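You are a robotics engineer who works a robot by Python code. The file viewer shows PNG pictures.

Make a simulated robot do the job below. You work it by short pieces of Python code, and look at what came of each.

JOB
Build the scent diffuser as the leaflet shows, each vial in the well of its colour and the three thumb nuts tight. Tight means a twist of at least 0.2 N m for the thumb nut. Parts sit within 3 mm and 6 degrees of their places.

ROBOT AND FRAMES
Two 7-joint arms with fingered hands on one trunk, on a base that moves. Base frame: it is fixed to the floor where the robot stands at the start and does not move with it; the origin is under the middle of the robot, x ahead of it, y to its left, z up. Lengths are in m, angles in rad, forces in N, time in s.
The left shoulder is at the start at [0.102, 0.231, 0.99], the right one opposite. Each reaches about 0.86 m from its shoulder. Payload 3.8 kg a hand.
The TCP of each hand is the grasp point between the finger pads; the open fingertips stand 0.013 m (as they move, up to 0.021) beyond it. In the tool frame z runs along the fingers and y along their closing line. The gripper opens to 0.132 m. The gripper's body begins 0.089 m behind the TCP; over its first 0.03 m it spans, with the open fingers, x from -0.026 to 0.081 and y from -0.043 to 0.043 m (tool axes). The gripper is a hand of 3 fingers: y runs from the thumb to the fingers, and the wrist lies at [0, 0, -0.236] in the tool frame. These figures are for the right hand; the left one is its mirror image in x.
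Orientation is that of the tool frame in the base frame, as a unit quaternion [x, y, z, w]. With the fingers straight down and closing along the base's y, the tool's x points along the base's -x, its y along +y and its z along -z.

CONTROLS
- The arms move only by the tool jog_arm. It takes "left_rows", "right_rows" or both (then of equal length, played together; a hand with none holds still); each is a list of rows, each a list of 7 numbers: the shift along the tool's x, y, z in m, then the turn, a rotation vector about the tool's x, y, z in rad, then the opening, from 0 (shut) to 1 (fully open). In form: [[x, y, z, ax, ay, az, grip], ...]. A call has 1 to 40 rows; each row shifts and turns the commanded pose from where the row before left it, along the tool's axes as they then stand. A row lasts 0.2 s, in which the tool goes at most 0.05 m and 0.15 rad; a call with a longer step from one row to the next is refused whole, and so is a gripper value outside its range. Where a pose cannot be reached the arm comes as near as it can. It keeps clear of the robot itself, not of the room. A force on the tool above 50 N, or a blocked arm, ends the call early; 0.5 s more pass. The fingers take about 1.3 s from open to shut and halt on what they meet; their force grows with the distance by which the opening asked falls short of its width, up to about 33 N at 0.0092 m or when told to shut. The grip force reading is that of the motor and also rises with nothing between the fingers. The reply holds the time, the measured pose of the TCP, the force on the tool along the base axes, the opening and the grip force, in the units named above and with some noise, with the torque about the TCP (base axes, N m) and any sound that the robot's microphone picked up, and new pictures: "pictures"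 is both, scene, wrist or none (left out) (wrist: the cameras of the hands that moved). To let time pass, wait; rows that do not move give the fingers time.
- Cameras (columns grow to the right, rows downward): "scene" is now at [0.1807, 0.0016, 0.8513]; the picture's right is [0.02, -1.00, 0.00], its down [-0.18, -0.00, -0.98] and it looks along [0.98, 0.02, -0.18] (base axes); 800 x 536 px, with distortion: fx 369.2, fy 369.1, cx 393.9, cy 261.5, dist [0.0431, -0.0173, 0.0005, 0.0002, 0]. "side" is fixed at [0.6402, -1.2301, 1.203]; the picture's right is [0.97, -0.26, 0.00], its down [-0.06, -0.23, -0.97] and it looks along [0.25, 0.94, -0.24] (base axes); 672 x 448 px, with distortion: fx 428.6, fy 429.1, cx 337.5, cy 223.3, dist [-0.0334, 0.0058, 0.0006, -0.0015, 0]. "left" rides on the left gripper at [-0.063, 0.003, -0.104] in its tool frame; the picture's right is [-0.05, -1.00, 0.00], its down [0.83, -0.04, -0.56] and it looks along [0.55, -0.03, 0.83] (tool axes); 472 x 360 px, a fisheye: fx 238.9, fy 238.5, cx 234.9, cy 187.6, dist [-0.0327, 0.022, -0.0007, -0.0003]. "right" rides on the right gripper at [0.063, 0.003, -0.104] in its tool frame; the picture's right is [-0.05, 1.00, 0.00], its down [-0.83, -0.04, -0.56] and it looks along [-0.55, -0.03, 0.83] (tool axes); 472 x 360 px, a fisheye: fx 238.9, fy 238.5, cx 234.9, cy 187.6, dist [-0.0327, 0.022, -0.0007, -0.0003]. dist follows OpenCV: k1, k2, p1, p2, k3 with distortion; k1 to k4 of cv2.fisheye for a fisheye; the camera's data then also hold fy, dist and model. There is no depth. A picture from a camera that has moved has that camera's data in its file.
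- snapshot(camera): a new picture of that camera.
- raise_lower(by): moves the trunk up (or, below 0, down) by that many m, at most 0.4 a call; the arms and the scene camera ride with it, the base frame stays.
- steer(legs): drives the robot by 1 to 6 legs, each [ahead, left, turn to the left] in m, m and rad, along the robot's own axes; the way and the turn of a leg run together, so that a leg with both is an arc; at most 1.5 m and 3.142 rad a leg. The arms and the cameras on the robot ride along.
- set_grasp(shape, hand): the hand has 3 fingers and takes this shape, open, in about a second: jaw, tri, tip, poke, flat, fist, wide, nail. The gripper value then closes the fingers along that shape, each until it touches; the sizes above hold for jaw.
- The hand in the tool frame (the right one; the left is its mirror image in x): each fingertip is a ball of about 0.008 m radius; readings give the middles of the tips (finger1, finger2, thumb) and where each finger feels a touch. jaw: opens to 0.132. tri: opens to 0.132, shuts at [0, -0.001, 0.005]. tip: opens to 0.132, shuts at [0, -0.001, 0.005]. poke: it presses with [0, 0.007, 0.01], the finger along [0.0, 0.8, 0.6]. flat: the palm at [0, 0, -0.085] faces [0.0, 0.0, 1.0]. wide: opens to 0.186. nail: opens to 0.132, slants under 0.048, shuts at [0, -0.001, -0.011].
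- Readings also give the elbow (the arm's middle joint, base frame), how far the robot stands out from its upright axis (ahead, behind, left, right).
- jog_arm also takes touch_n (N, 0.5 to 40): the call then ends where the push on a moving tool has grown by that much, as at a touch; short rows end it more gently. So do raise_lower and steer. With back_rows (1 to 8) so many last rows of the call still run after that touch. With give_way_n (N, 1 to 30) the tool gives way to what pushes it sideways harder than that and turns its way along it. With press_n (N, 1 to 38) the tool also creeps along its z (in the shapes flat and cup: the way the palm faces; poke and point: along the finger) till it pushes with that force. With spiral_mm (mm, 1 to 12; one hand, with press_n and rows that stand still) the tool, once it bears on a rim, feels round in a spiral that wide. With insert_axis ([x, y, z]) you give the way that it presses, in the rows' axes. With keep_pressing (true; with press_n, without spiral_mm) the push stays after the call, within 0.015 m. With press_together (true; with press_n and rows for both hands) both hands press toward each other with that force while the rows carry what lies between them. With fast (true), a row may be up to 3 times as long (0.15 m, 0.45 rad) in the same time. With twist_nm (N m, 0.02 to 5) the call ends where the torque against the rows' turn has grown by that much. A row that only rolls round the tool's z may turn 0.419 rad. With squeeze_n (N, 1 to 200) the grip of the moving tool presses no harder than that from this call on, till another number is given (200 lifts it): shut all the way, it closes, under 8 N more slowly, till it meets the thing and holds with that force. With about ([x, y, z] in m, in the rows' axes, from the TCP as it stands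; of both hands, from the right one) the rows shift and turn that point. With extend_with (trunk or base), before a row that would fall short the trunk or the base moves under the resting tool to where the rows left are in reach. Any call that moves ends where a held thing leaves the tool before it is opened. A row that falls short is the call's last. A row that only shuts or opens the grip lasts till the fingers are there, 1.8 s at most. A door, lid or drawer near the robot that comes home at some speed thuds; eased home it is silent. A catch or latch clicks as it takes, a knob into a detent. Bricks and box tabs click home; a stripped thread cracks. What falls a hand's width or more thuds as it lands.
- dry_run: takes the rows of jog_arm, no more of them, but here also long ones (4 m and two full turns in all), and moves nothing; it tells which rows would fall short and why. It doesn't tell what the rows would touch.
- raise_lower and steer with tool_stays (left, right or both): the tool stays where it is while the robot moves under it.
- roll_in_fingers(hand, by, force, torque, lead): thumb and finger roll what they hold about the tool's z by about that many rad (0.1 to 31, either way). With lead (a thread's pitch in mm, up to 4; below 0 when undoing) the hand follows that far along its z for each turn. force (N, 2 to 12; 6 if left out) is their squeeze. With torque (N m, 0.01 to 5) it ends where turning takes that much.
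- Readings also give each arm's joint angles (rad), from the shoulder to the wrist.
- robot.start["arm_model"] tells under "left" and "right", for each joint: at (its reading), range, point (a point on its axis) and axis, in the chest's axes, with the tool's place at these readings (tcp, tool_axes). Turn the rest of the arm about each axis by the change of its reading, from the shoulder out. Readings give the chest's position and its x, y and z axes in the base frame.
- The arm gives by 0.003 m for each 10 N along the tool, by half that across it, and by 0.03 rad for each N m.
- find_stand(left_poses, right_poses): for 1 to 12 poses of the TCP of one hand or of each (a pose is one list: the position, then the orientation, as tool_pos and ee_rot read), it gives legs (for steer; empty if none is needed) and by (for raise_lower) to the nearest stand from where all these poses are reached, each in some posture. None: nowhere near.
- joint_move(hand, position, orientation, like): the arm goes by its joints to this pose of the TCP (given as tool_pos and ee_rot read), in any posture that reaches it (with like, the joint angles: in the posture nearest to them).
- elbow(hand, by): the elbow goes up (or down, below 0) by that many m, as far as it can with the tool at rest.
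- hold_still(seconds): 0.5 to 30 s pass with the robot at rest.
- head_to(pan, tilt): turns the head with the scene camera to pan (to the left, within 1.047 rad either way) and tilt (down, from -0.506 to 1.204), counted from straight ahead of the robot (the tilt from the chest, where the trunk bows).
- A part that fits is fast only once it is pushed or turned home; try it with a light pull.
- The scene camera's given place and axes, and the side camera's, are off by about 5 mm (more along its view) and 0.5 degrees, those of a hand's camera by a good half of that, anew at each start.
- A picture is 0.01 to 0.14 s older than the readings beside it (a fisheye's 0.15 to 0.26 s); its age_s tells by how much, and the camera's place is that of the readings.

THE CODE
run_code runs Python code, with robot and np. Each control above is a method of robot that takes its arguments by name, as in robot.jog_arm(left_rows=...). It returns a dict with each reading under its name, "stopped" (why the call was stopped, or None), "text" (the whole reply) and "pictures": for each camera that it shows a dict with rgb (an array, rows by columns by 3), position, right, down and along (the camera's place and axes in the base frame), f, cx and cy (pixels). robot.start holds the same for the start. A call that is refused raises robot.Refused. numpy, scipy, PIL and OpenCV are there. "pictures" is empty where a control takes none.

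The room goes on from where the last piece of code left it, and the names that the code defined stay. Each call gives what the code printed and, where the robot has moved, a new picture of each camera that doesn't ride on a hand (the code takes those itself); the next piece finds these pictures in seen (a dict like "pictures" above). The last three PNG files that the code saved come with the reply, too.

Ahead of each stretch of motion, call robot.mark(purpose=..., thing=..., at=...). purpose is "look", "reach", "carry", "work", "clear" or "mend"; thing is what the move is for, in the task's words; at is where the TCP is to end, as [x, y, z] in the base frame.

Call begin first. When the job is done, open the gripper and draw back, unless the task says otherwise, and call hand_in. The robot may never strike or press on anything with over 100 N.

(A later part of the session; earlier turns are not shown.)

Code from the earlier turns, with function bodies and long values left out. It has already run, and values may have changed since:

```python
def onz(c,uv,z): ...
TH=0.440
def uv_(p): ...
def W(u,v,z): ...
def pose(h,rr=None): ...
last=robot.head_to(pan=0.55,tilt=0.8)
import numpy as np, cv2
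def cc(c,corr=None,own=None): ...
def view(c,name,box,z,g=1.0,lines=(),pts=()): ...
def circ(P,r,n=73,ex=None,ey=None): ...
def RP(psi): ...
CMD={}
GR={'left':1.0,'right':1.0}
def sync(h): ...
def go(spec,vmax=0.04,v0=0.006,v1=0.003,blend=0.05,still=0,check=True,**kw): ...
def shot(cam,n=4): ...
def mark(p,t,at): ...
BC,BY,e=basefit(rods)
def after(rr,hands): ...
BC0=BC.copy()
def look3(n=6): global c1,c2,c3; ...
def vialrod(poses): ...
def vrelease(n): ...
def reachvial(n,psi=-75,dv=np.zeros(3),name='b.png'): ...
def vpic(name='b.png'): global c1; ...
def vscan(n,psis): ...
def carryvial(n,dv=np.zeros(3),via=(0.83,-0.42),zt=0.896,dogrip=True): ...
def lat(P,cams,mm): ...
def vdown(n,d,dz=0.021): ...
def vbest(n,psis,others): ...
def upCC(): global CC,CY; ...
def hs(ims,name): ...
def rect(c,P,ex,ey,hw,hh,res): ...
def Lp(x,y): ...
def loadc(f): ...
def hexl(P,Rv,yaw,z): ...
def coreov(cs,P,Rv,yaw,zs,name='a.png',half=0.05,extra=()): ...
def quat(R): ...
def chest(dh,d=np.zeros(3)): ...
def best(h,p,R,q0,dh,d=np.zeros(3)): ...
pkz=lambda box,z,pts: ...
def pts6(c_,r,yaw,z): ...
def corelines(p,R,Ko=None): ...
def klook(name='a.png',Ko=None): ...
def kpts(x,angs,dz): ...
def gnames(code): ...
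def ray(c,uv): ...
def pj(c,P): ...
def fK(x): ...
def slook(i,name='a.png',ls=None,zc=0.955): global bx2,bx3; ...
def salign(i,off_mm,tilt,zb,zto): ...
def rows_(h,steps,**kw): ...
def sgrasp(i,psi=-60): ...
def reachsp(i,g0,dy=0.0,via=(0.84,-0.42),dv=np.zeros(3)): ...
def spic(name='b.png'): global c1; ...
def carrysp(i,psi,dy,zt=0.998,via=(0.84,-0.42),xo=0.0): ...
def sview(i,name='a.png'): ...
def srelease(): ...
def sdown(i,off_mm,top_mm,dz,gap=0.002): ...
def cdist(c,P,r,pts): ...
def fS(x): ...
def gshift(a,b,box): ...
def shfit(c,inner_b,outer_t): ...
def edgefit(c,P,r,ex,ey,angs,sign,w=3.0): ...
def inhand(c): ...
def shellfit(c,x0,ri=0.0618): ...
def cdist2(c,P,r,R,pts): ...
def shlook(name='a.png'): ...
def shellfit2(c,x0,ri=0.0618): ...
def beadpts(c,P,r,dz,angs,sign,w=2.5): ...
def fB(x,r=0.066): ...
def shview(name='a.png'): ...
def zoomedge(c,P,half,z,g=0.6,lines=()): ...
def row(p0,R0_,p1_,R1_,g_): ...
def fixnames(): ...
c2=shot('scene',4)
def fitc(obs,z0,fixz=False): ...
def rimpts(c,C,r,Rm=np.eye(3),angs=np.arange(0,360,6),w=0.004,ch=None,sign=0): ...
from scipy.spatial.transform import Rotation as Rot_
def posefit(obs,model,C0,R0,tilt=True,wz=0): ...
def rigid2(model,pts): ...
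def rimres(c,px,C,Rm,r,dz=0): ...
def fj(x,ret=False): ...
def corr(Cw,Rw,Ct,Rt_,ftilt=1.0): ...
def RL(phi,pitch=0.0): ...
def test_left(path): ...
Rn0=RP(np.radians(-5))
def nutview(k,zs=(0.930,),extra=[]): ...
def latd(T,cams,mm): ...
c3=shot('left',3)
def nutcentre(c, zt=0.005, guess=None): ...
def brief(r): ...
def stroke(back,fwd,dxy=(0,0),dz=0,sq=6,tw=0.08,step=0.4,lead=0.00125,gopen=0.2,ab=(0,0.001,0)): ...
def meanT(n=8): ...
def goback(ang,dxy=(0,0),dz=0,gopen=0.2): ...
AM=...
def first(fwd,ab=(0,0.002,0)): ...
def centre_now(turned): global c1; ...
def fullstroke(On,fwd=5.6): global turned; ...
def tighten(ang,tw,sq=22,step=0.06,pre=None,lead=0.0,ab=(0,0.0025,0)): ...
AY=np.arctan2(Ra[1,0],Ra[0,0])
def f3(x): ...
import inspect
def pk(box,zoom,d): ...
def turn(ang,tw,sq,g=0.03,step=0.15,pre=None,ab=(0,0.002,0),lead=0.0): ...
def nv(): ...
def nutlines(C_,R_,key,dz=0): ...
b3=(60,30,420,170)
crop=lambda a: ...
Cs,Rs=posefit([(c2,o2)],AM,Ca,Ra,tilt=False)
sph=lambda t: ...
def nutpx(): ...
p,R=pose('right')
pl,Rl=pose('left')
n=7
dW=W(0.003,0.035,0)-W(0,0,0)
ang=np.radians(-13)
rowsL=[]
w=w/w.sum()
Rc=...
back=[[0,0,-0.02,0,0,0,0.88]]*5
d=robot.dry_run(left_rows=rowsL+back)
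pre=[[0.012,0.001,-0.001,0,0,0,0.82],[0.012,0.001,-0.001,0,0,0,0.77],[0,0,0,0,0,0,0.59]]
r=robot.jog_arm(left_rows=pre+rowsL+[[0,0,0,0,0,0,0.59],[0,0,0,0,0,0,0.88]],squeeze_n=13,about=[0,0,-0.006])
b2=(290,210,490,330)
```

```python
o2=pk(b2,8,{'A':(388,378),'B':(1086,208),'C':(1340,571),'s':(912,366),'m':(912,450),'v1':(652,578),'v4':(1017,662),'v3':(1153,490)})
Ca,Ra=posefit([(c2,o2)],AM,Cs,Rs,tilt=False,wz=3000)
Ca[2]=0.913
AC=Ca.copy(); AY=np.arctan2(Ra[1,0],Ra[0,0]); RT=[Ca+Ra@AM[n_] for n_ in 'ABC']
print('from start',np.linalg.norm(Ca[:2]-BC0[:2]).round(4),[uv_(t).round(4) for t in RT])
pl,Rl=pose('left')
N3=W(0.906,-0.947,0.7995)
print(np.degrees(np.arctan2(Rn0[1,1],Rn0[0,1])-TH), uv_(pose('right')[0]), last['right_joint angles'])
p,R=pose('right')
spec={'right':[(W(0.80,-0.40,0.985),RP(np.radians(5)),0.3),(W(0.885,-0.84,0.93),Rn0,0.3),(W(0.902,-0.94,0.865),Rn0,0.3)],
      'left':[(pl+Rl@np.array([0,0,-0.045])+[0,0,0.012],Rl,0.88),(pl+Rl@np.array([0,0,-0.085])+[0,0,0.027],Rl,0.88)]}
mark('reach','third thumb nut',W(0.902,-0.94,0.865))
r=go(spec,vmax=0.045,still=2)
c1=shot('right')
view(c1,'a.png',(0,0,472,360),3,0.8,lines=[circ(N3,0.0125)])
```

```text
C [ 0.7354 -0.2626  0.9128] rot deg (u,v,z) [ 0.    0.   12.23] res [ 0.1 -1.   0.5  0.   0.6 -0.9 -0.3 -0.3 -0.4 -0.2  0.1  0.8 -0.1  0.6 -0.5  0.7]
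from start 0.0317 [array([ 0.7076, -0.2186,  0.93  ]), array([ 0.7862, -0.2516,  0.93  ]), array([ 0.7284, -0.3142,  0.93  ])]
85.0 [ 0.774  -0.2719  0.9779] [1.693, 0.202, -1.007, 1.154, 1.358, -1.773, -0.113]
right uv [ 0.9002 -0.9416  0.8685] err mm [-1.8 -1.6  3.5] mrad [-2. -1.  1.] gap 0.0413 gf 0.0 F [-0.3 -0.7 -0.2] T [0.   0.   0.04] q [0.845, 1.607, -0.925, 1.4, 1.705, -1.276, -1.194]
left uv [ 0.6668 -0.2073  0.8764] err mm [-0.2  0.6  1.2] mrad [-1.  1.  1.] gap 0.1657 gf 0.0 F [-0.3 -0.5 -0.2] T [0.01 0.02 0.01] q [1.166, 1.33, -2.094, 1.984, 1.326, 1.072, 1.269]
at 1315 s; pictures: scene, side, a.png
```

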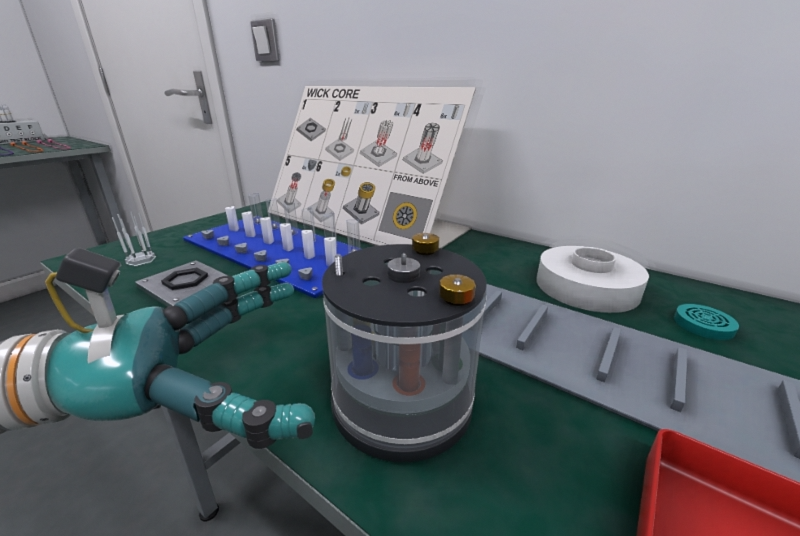

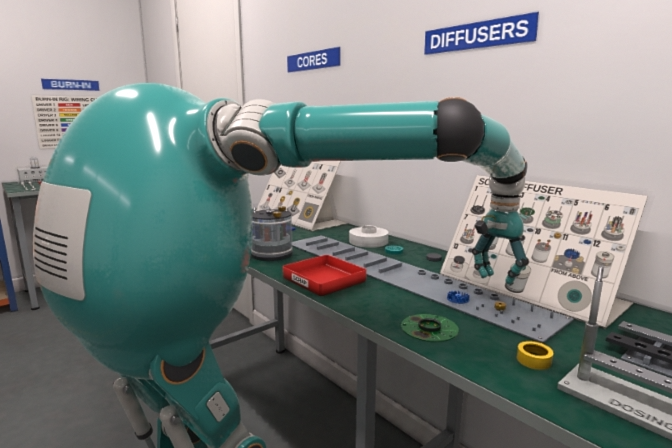

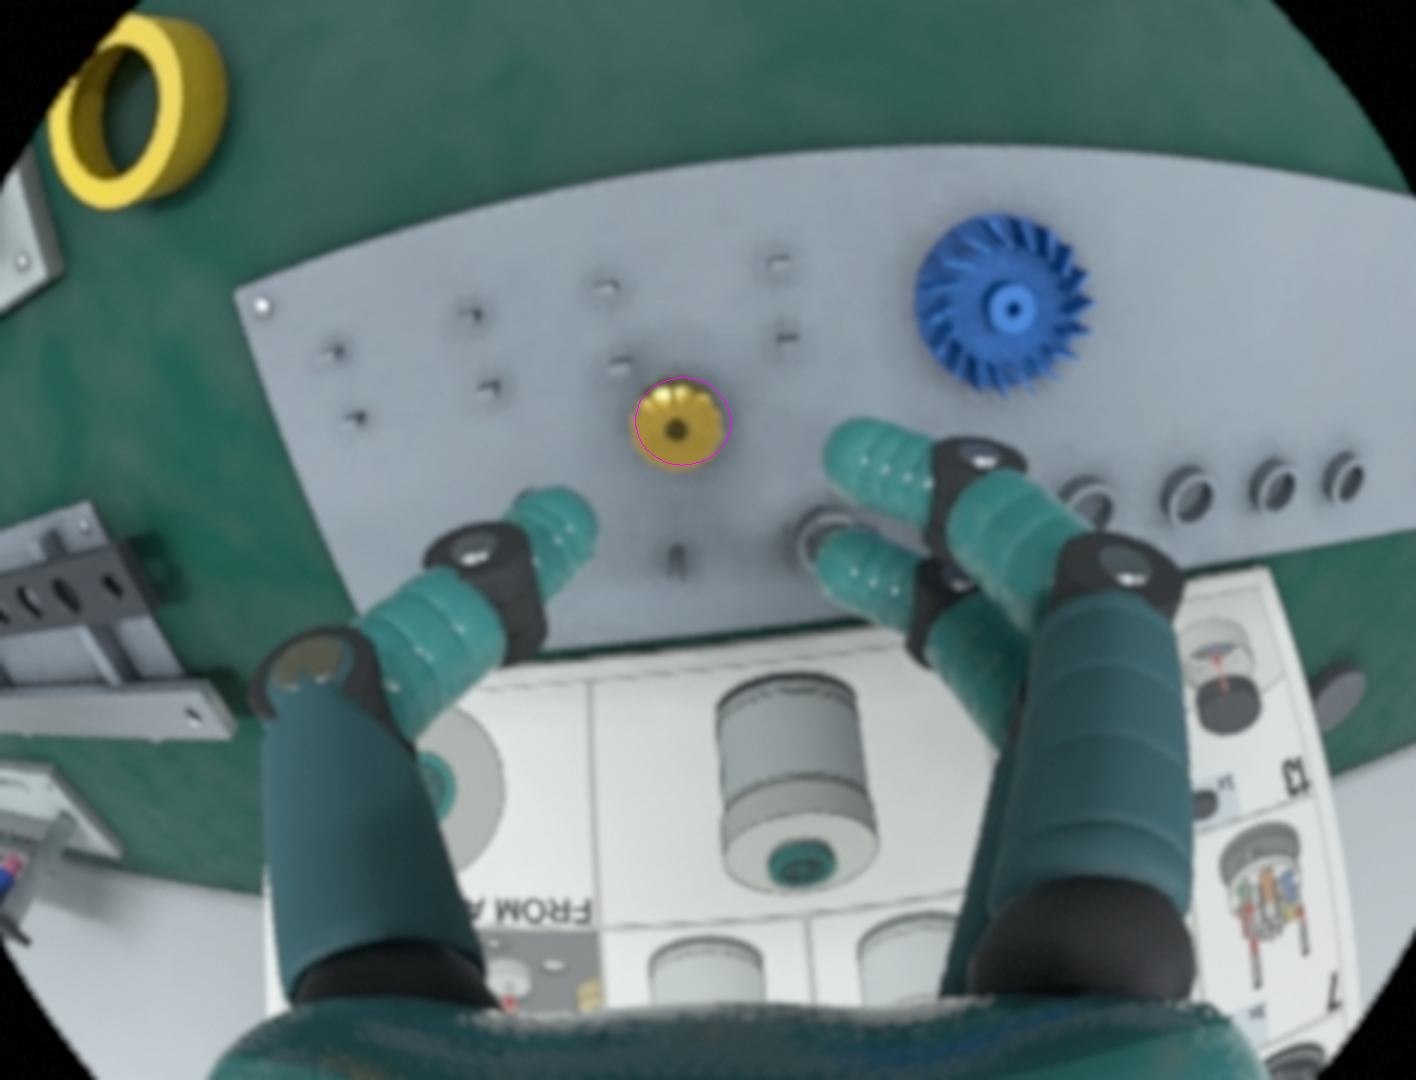

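```python
rtI=shot('right',4); c1=rtI
bn=(200,115,255,170); bi=(295,60,375,140)
hs([view(c1,None,bn,14,0.8,lines=[circ(N3,0.0125)]),view(c1,None,bi,12,0.6)],'a.png')
```

```text
at 1315 s; pictures: a.png
```

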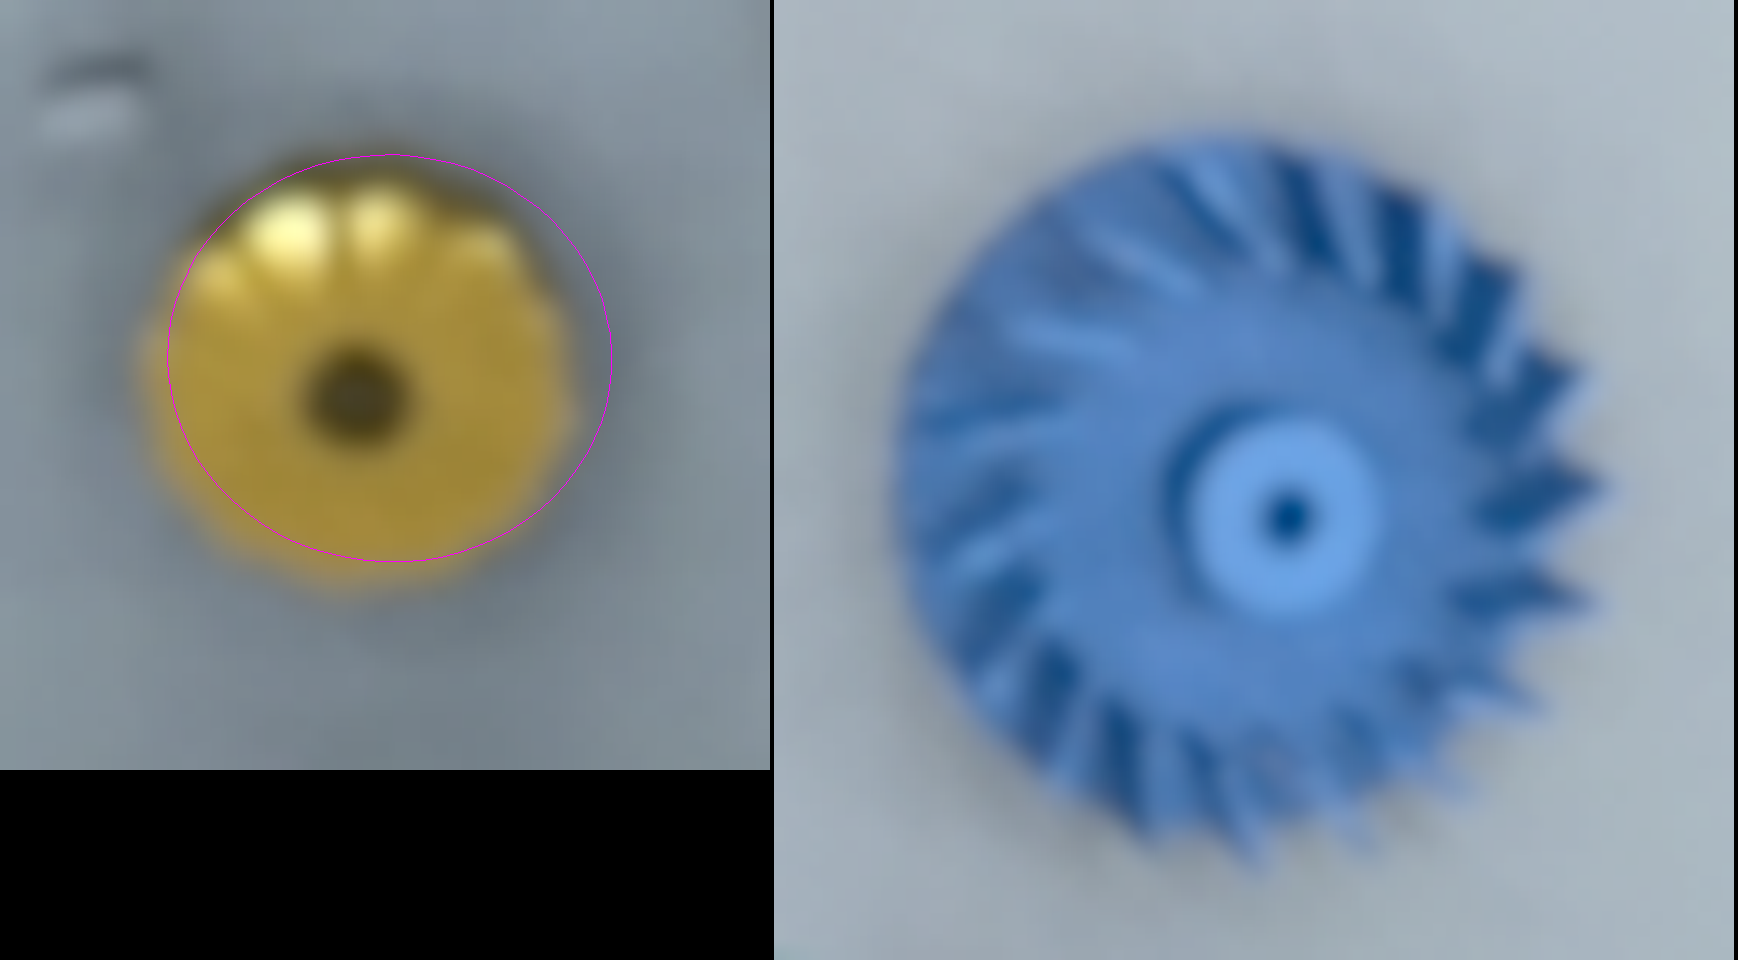

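```python
N3=onz(cc(c1),pkz(bn,14,[(357,394)])[0],0.7995).ravel(); print(uv_(N3))
p,R=pose('right'); pc,Rc=CMD['right']
tgt=N3-R@np.array([0,0.002,0]); tgt[2]=0.8045
mark('reach','third thumb nut',tgt)
d=tgt-p
r=go({'right':[(pc+d*[1,1,0.6],Rc,0.27),(pc+d,Rc,0.25)]},vmax=0.025,still=2)
c1=shot('right',2); p,R=pose('right')
view(c1,'a.png',(176,120,306,230),9,0.8,lines=[circ(p+R@np.array([0,0.002,p[2]-0.7995]),0.0125)])
```

```text
[ 0.9076 -0.9491  0.7995]
right uv [ 0.9087 -0.9486  0.8051] err mm [-0.6  0.9  4.1] mrad [-2.  1.  1.] gap 0.0332 gf 0.1 F [ 0.5 -0.  -0.1] T [0.03 0.01 0.02] q [0.794, 1.485, -0.946, 1.267, 1.658, -1.192, -1.248]
at 1316 s; pictures: scene, side, a.png
```

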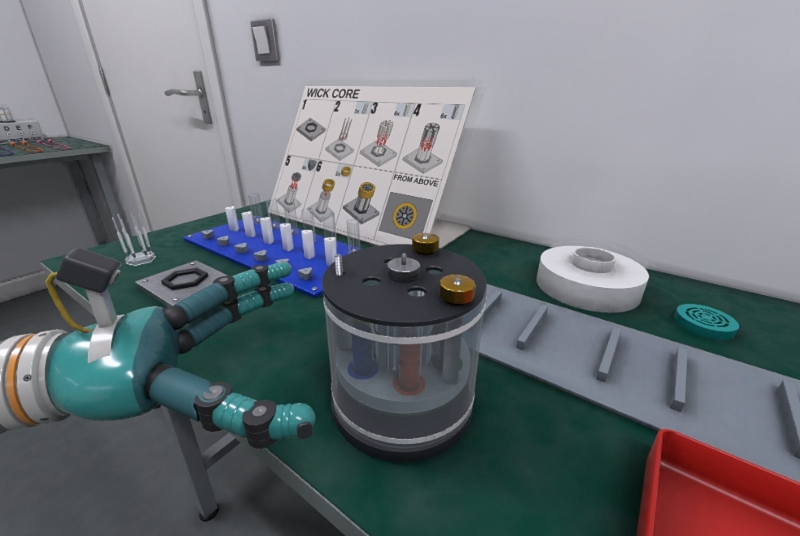

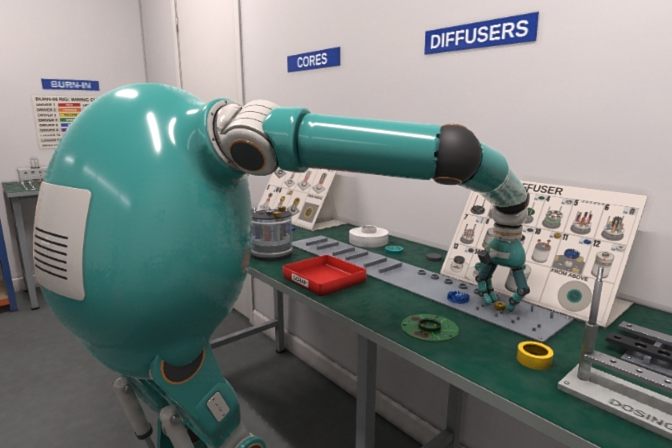

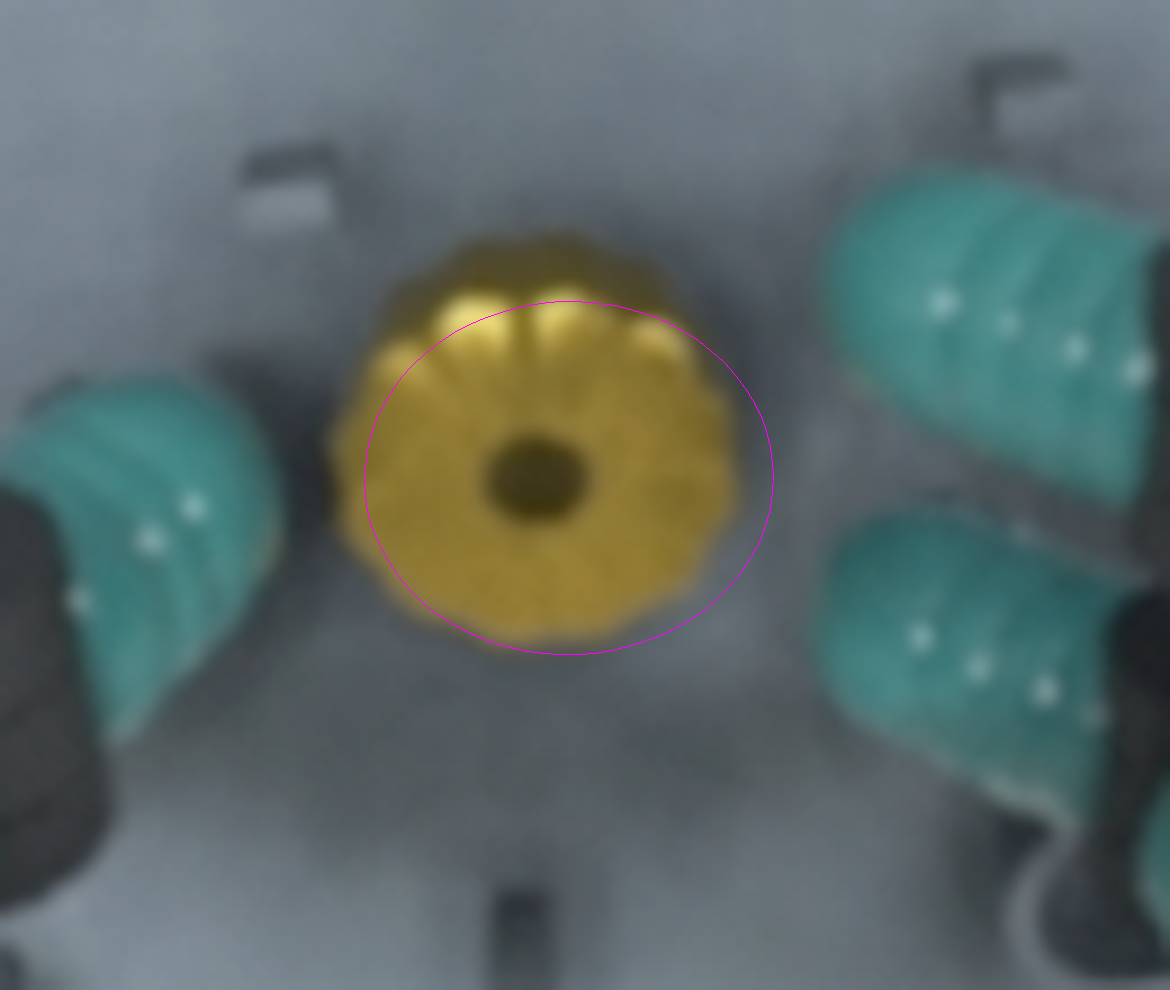

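```python
p,R=pose('right')
mark('reach','third thumb nut',p+R@np.array([0.0003,-0.001,0.0033]))
r=robot.jog_arm(right_rows=[[0.0003,-0.001,0.0033,0,0,0,0.22],[0,0,0,0,0,0,0],[0,0,0,0,0,0,0]],squeeze_n=7); GR['right']=0
brief(r); after(r,[]); sync('right'); print(r['right_fingertips'])
if r.get('right_touch') and all(t is not None for t in r['right_touch']) and r['right_force'][2]<3:
    mark('carry','third thumb nut',p+[0,0,0.03])
    r=robot.jog_arm(right_rows=[[0,0,-0.006,0,0,0,0],[0,0,-0.010,0,0,0,0],[0,0,-0.014,0,0,0,0]])
    brief(r); after(r,[]); sync('right')
c1=shot('right',2); p,R=pose('right')
view(c1,'a.png',(176,120,306,230),9,0.8,lines=[circ(p+R@np.array([0,0.002,0.002]),0.0125)])
```

```text
stopped: None | T [0.03, 0.01, 0.02] F [0.0, 0.1, -0.4] z 0.801 q7 -1.253 gap 0.016 gf 6.6 | left F [0.2, 0.6, 0.4] T [0.01, 0.03, 0.01] []
  * right_touch : [[0.0091, 0.01, 0.0053], [-0.0085, 0.0114, 0.0042], [-0.0013, -0.011, 0.0046]]
[[0.0114, 0.0162, 0.0054], [-0.0119, 0.0157, 0.0058], [-0.0007, -0.0169, 0.0038]]
stopped: None | T [0.02, -0.01, -0.01] F [0.7, 0.7, -0.5] z 0.8291 q7 -1.239 gap 0.016 gf 7.2 | left F [0.3, 0.5, 0.0] T [0.03, 0.02, 0.03] []
  * right_touch : [[0.009, 0.0099, 0.0041], [-0.0084, 0.0106, 0.0044], [-0.001, -0.0106, 0.0037]]
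at 1319 s; pictures: scene, side, a.png
```

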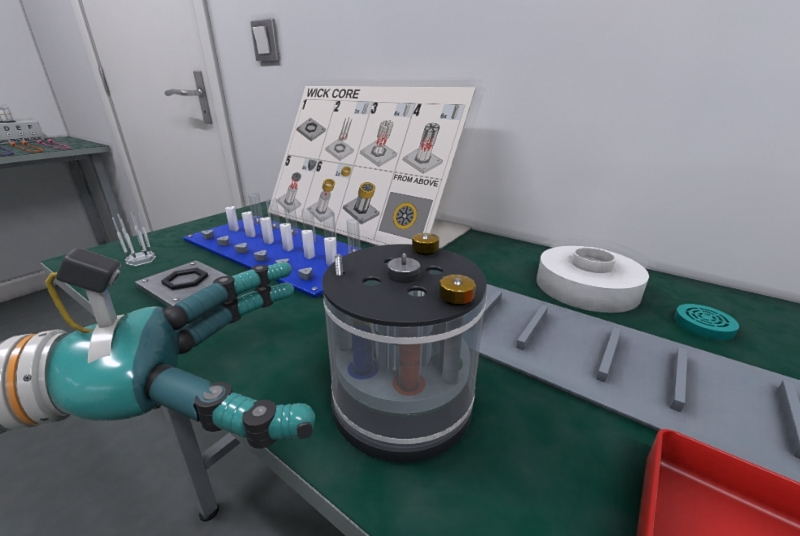

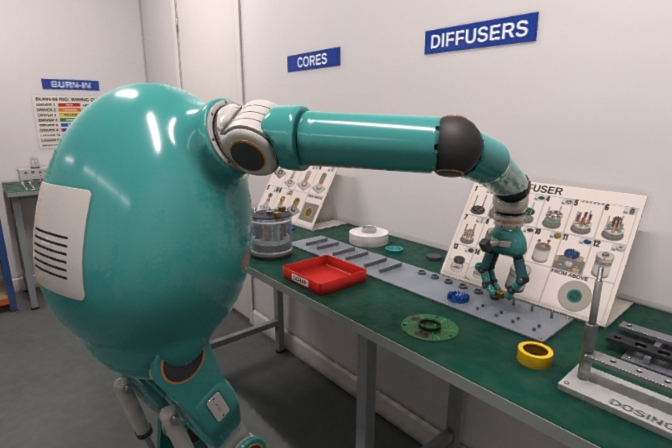

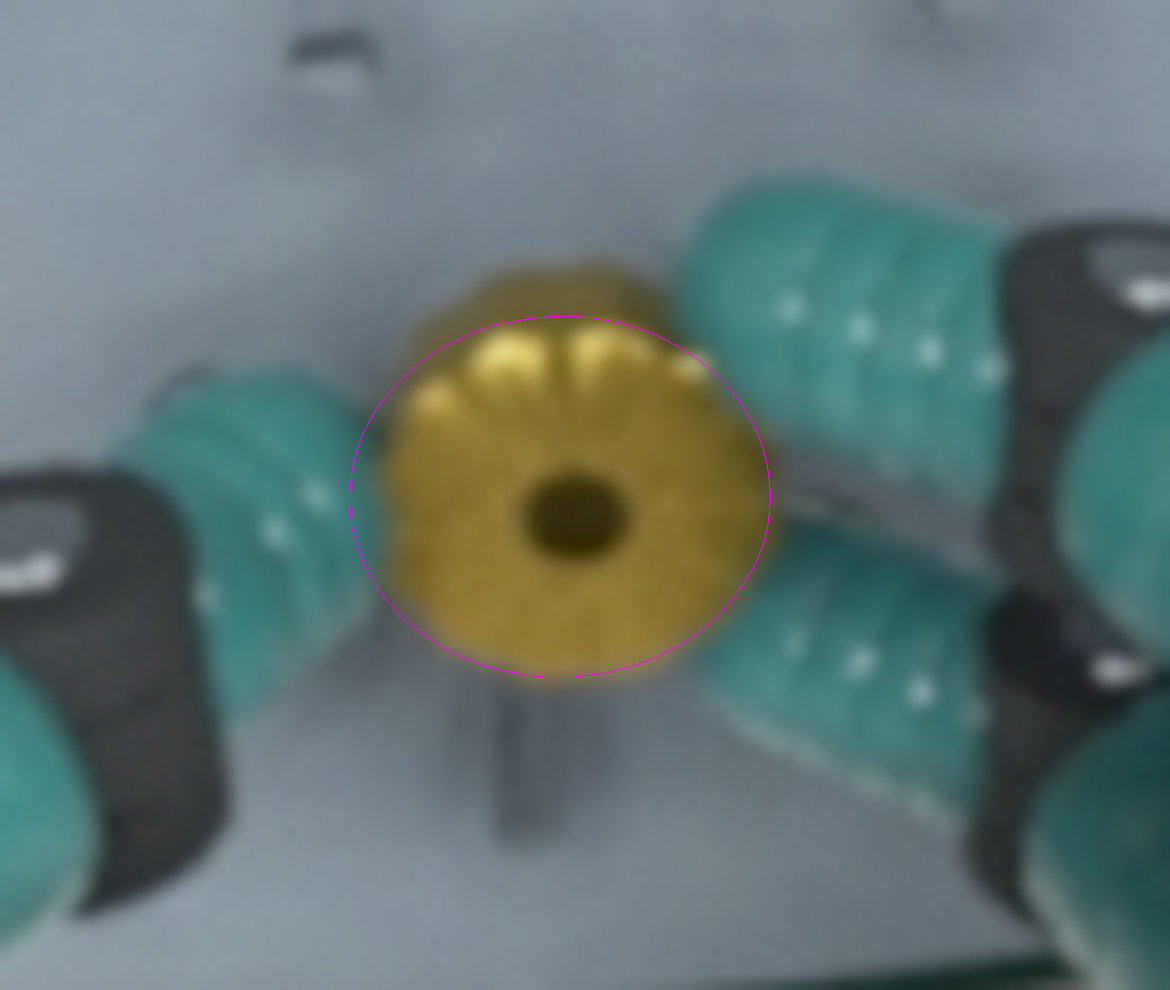

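```python
k=0
On=np.array([0,0.003,0.002])
RA=RP(np.radians(150))
tgt=RT[0]-RA@np.array([On[0],On[1],0]); tgt[2]=0.952
mark('carry','third thumb nut',tgt)
r=go({'right':[(W(0.89,-0.88,0.92),RP(np.radians(10)),0),(W(0.82,-0.58,0.985),RP(np.radians(75)),0),(W(0.735,-0.29,0.985),RP(np.radians(137)),0),(tgt+[0,0,0.018],RA,0),(tgt,RA,0)]},vmax=0.042,still=2)
brief(r)
def nutview2(T,hw=32,hl=38):
    look3()
    ln=[np.array([[T[0],T[1],0.913],[T[0],T[1],0.965]])]
    q=pj(c2,T+[0,0,0.006])[0]; bs=(int(q[0])-hw,int(q[1])-hw,int(q[0])+hw,int(q[1])+hw)
    q=pj(c3,T+[0,0,0.006])[0]; bl=(int(q[0])-hl,max(0,int(q[1])-hl),int(q[0])+hl,max(0,int(q[1])-hl)+2*hl)
    hs([view(c2,None,bs,14,0.7,lines=ln),view(c3,None,bl,12,0.7,lines=ln)],'a.png')
    view(c1,'b.png',(186,120,286,220),9,0.7,lines=ln)
    mm=lambda c,z:z*np.linalg.norm(pj(c,T+0.001*np.array(c['right']))[0]-pj(c,T)[0])
    print('zoomed px per mm: scene',round(mm(c2,14),1),'left',round(mm(c3,12),1))
    return bs,bl
bs,bl=nutview2(RT[0])
```

```text
* right_touch : [[0.0098, 0.0091, 0.0049], [-0.0094, 0.0114, 0.0046], [-0.0006, -0.0106, 0.0042]]
right uv [ 0.7094 -0.2168  0.9529] err mm [ 0.3 -0.8  0.9] mrad [ 6. -1. -4.] gap 0.0163 gf 6.8 F [-0.   0.1 -0.8] T [ 0.04  0.01 -0.04] q [1.799, 0.063, -1.194, 1.075, 1.491, -1.62, -2.541]
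stopped: None | T [0.03, 0.03, -0.04] F [-0.1, 0.1, -0.8] z 0.9529 q7 -2.541 gap 0.0163 gf 6.8 | left F [-0.3, -1.0, 1.0] T [0.01, -0.01, -0.01] []
zoomed px per mm: scene 17.6 left 20.9
at 1325 s; pictures: scene, side, a.png, b.png
```

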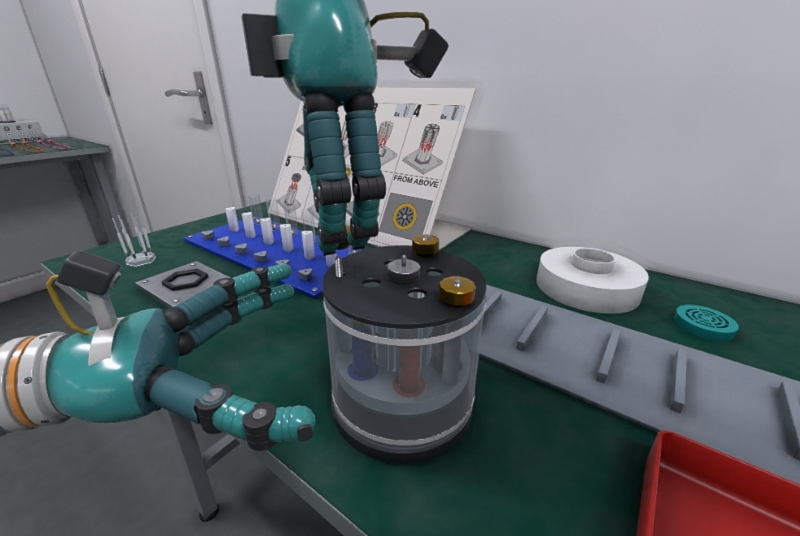

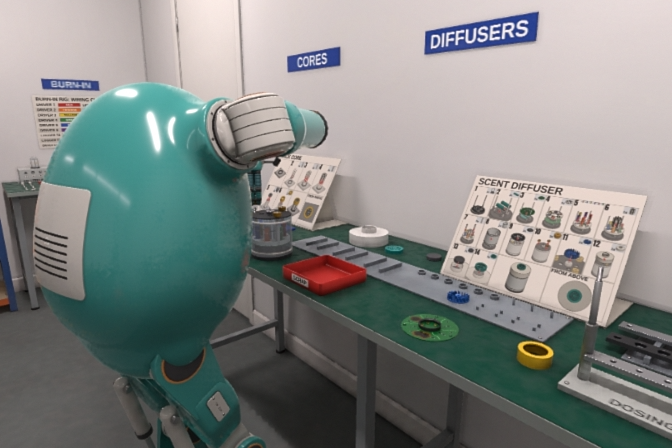

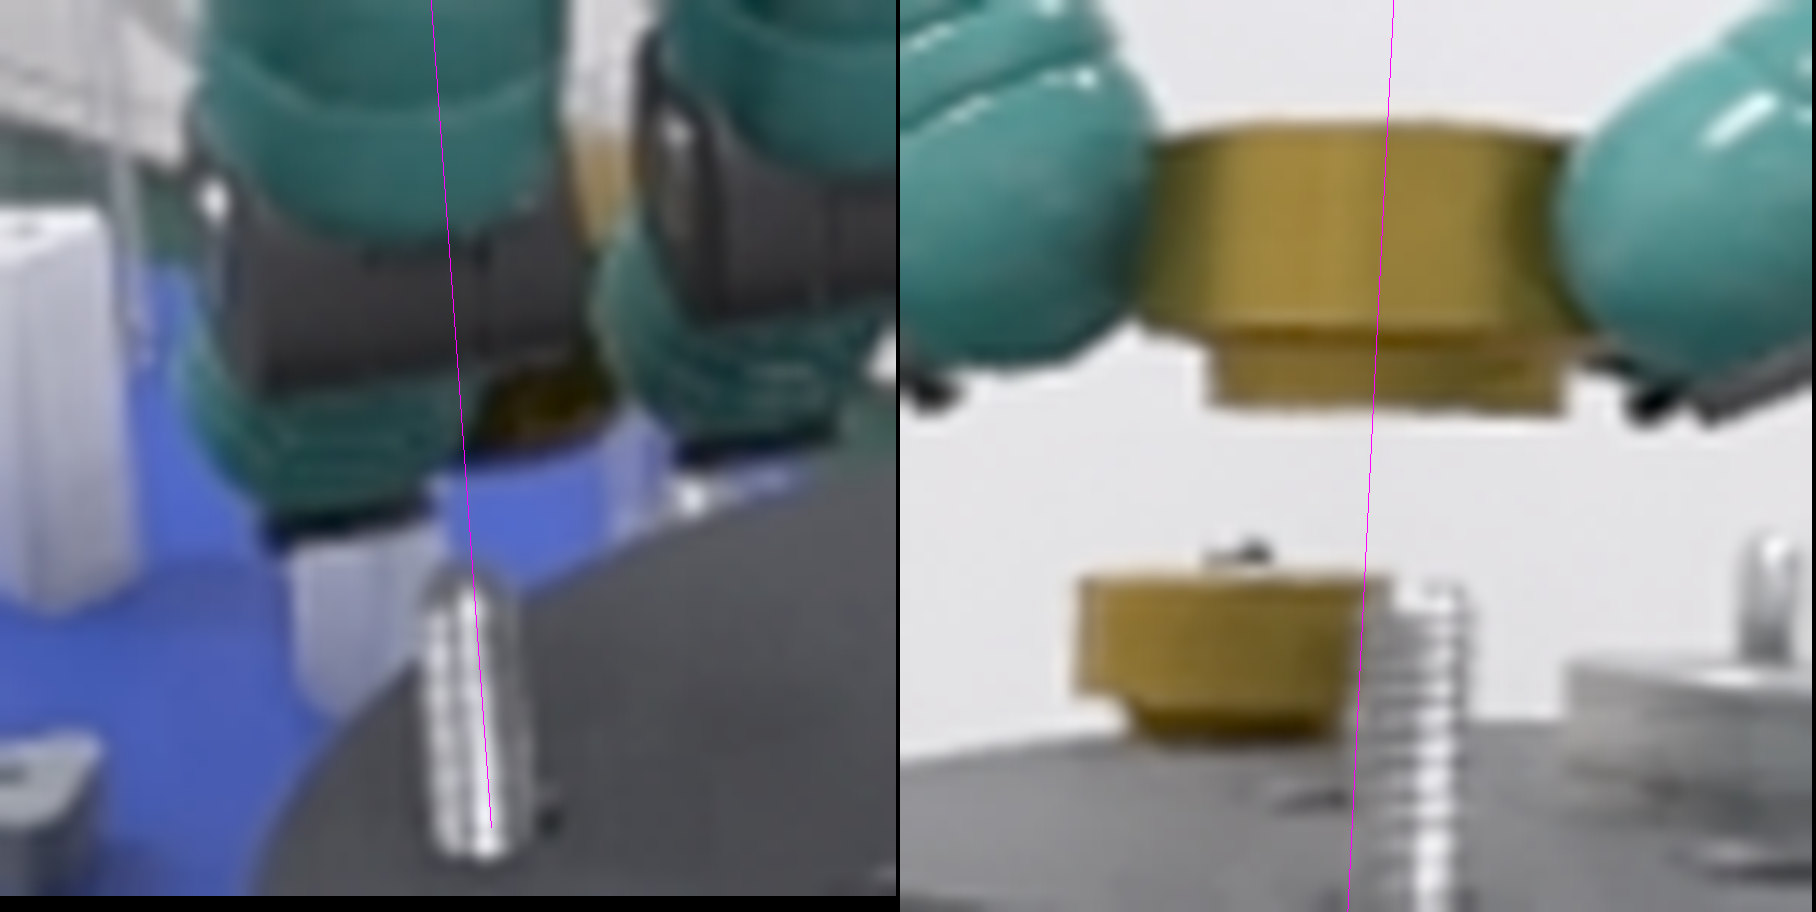

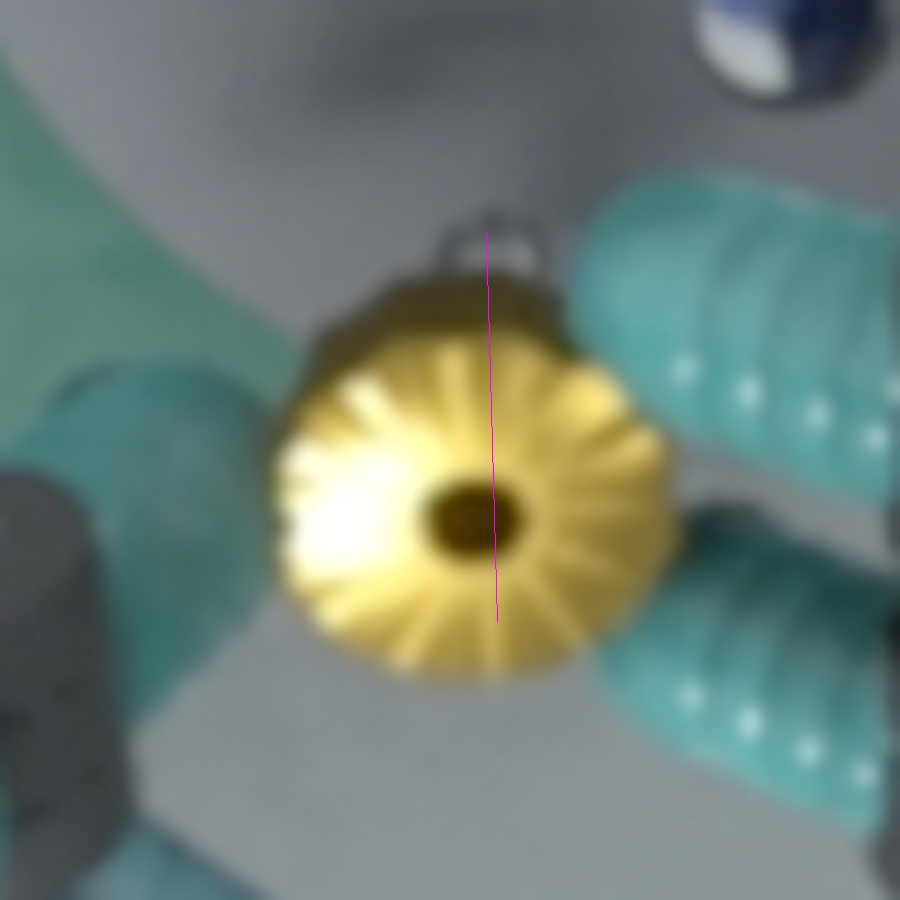

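```python
p,R=pose('right')
bb=(186,120,286,220)
cp=np.array(c1['position'])
for zt in (0.001,0.002,0.003):
    Pn=onz(cc(c1),pkz(bb,9,[(472,520)])[0],p[2]-zt).ravel()
    Ph=onz(cc(c1),pkz(bb,9,[(492,264)])[0],p[2]-zt-0.0387).ravel()
    print(zt,'nut',(R.T@(Pn-p)).round(4),'rod-nut in tool axes',(R.T@((Ph-Pn)*[1,1,0])).round(4))
tips=np.array(r['right_fingertips'])
ln=[circ(p+R@np.array([sx,0.0163,0.005]),0.008,ex=np.array(c2['right']),ey=np.array(c2['down'])) for sx in (0.012,-0.012)]
ln+=[circ(p+R@np.array([0,0.003,0.0122]),0.0125),circ(p+R@np.array([0,0.003,0.0157]),0.0085),np.array([RT[0],RT[0]-[0,0,0.017]])]
view(c2,'a.png',(310,215,385,290),15,0.5,lines=ln)
view(c1,'b.png',(150,20,400,230),6,0.7,pts=[Ca+Ra@AM[n_] for n_ in AM])
```

```text
0.001 nut [-0.0021  0.0011  0.001 ] rod-nut in tool axes [-0.0009  0.0017 -0.    ]
0.002 nut [-0.0027  0.001   0.002 ] rod-nut in tool axes [-0.0008  0.0017 -0.    ]
0.003 nut [-0.0033  0.001   0.003 ] rod-nut in tool axes [-0.0006  0.0017 -0.    ]
at 1325 s; pictures: a.png, b.png
```

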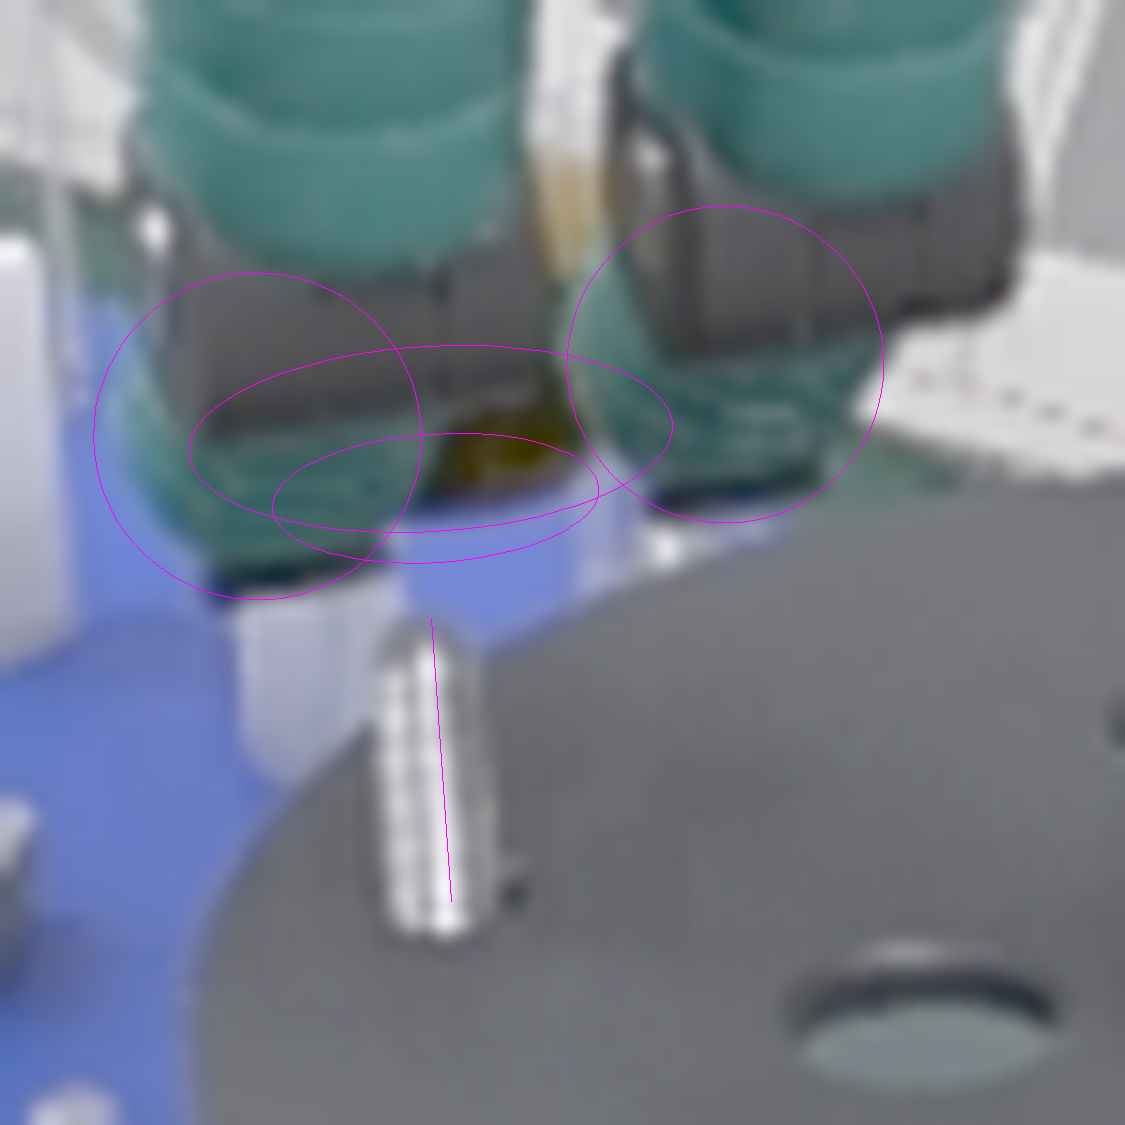

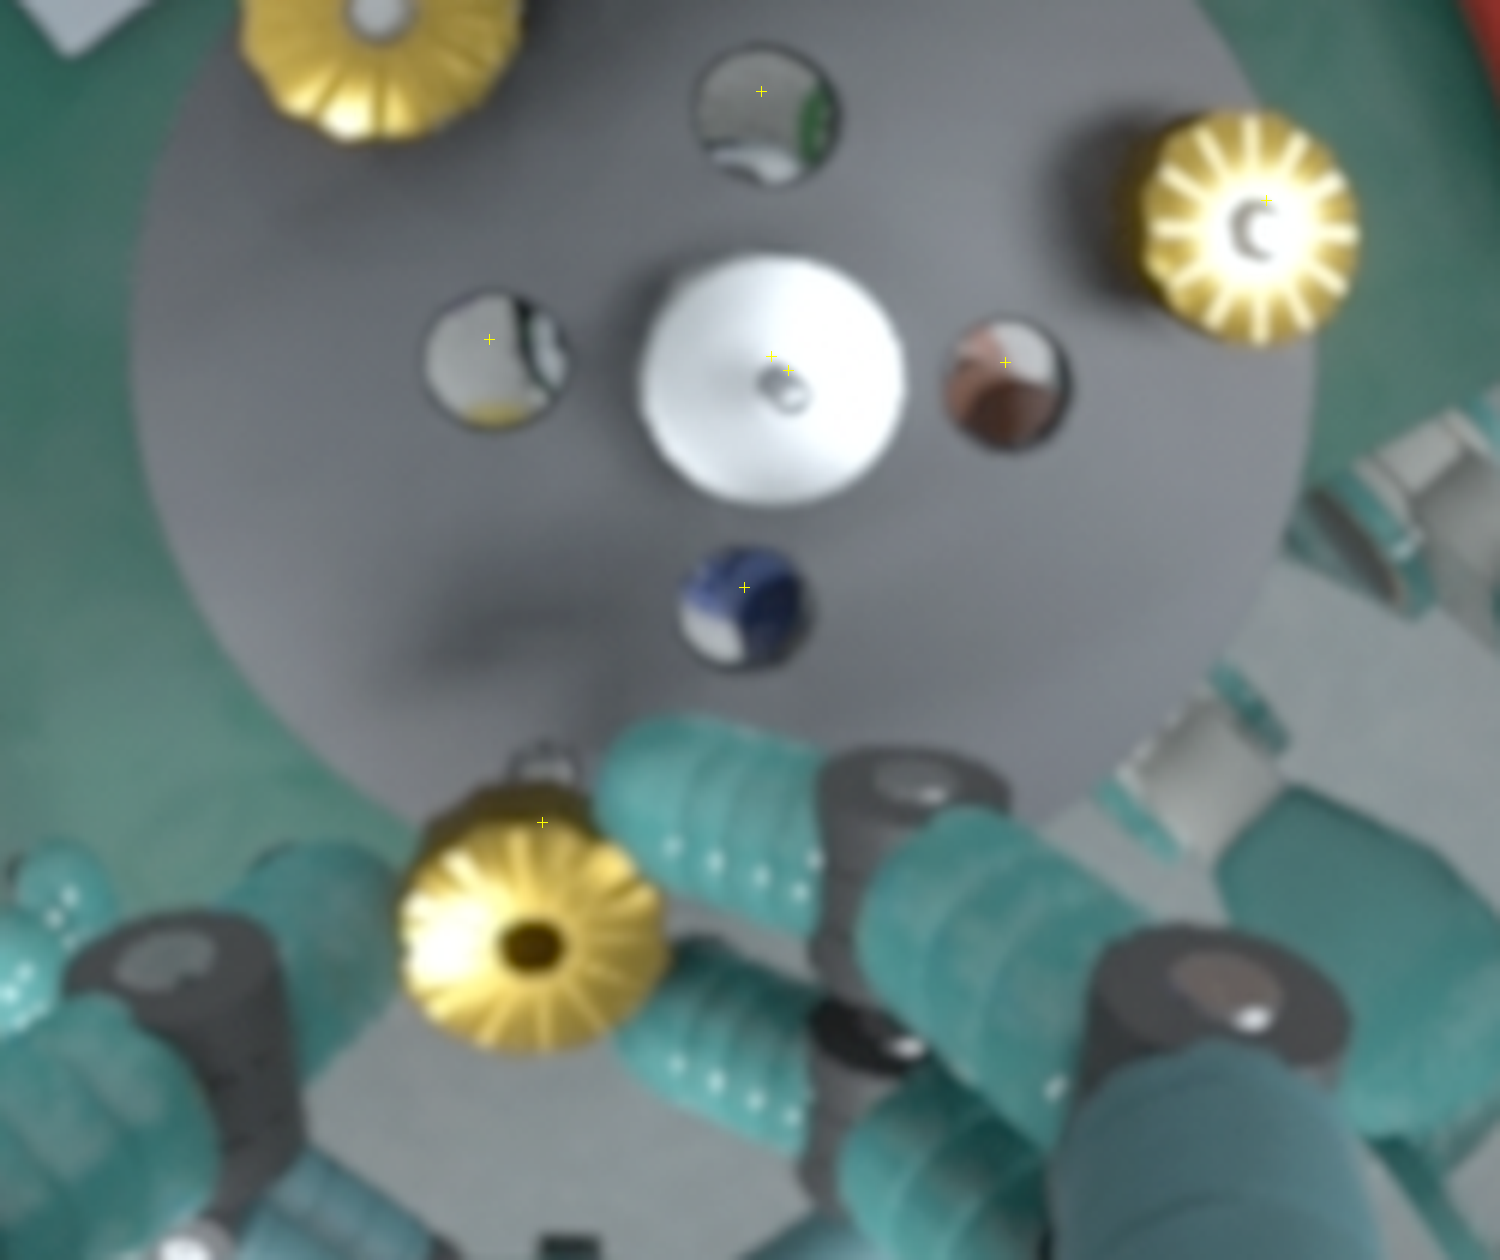

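```python
p,R=pose('right')
mark('carry','third thumb nut',p+R@np.array([-0.0007,0.0018,0.020]))
rows=[[-0.0007,0.0018,0.003,0,0,0,0]]+[[0,0,0.003,0,0,0,0]]*2+[[0,0,0.0025,0,0,0,0]]*3+[[0,0,0.0015,0,0,0,0]]*5
r=robot.jog_arm(right_rows=rows,touch_n=2.5)
brief(r); after(r,[]); sync('right')
bs,bl=nutview2(RT[0])
```

```text
stopped: stopped in row 5 (right hand): the force on the tool changed by as much as was asked; the commanded pose now lies on the row's line, as far along as the tool got | T [-0.01, 0.02, 0.0] F [-0.8, -1.3, -0.2] z 0.9433 q7 -2.534 gap 0.0163 gf 6.8 | left F [-0.4, 0.0, -0.2] T [-0.01, 0.0, 0.0] []
STOPPED: stopped in row 5 (right hand): the force on the tool changed by as much as was asked; the commanded pose now lies on the row's line, as far along as the tool got
  * right_touch : [[0.0082, 0.0087, 0.0049], [-0.0095, 0.0111, 0.0048], [-0.0012, -0.0109, 0.0039]]
  * stopped in row 5 (right hand) : the force on the tool changed by as much as was asked; the commanded pose now lies on the row's line, as far along as the tool got
zoomed px per mm: scene 17.6 left 20.9
at 1327 s; pictures: scene, side, a.png, b.png
```

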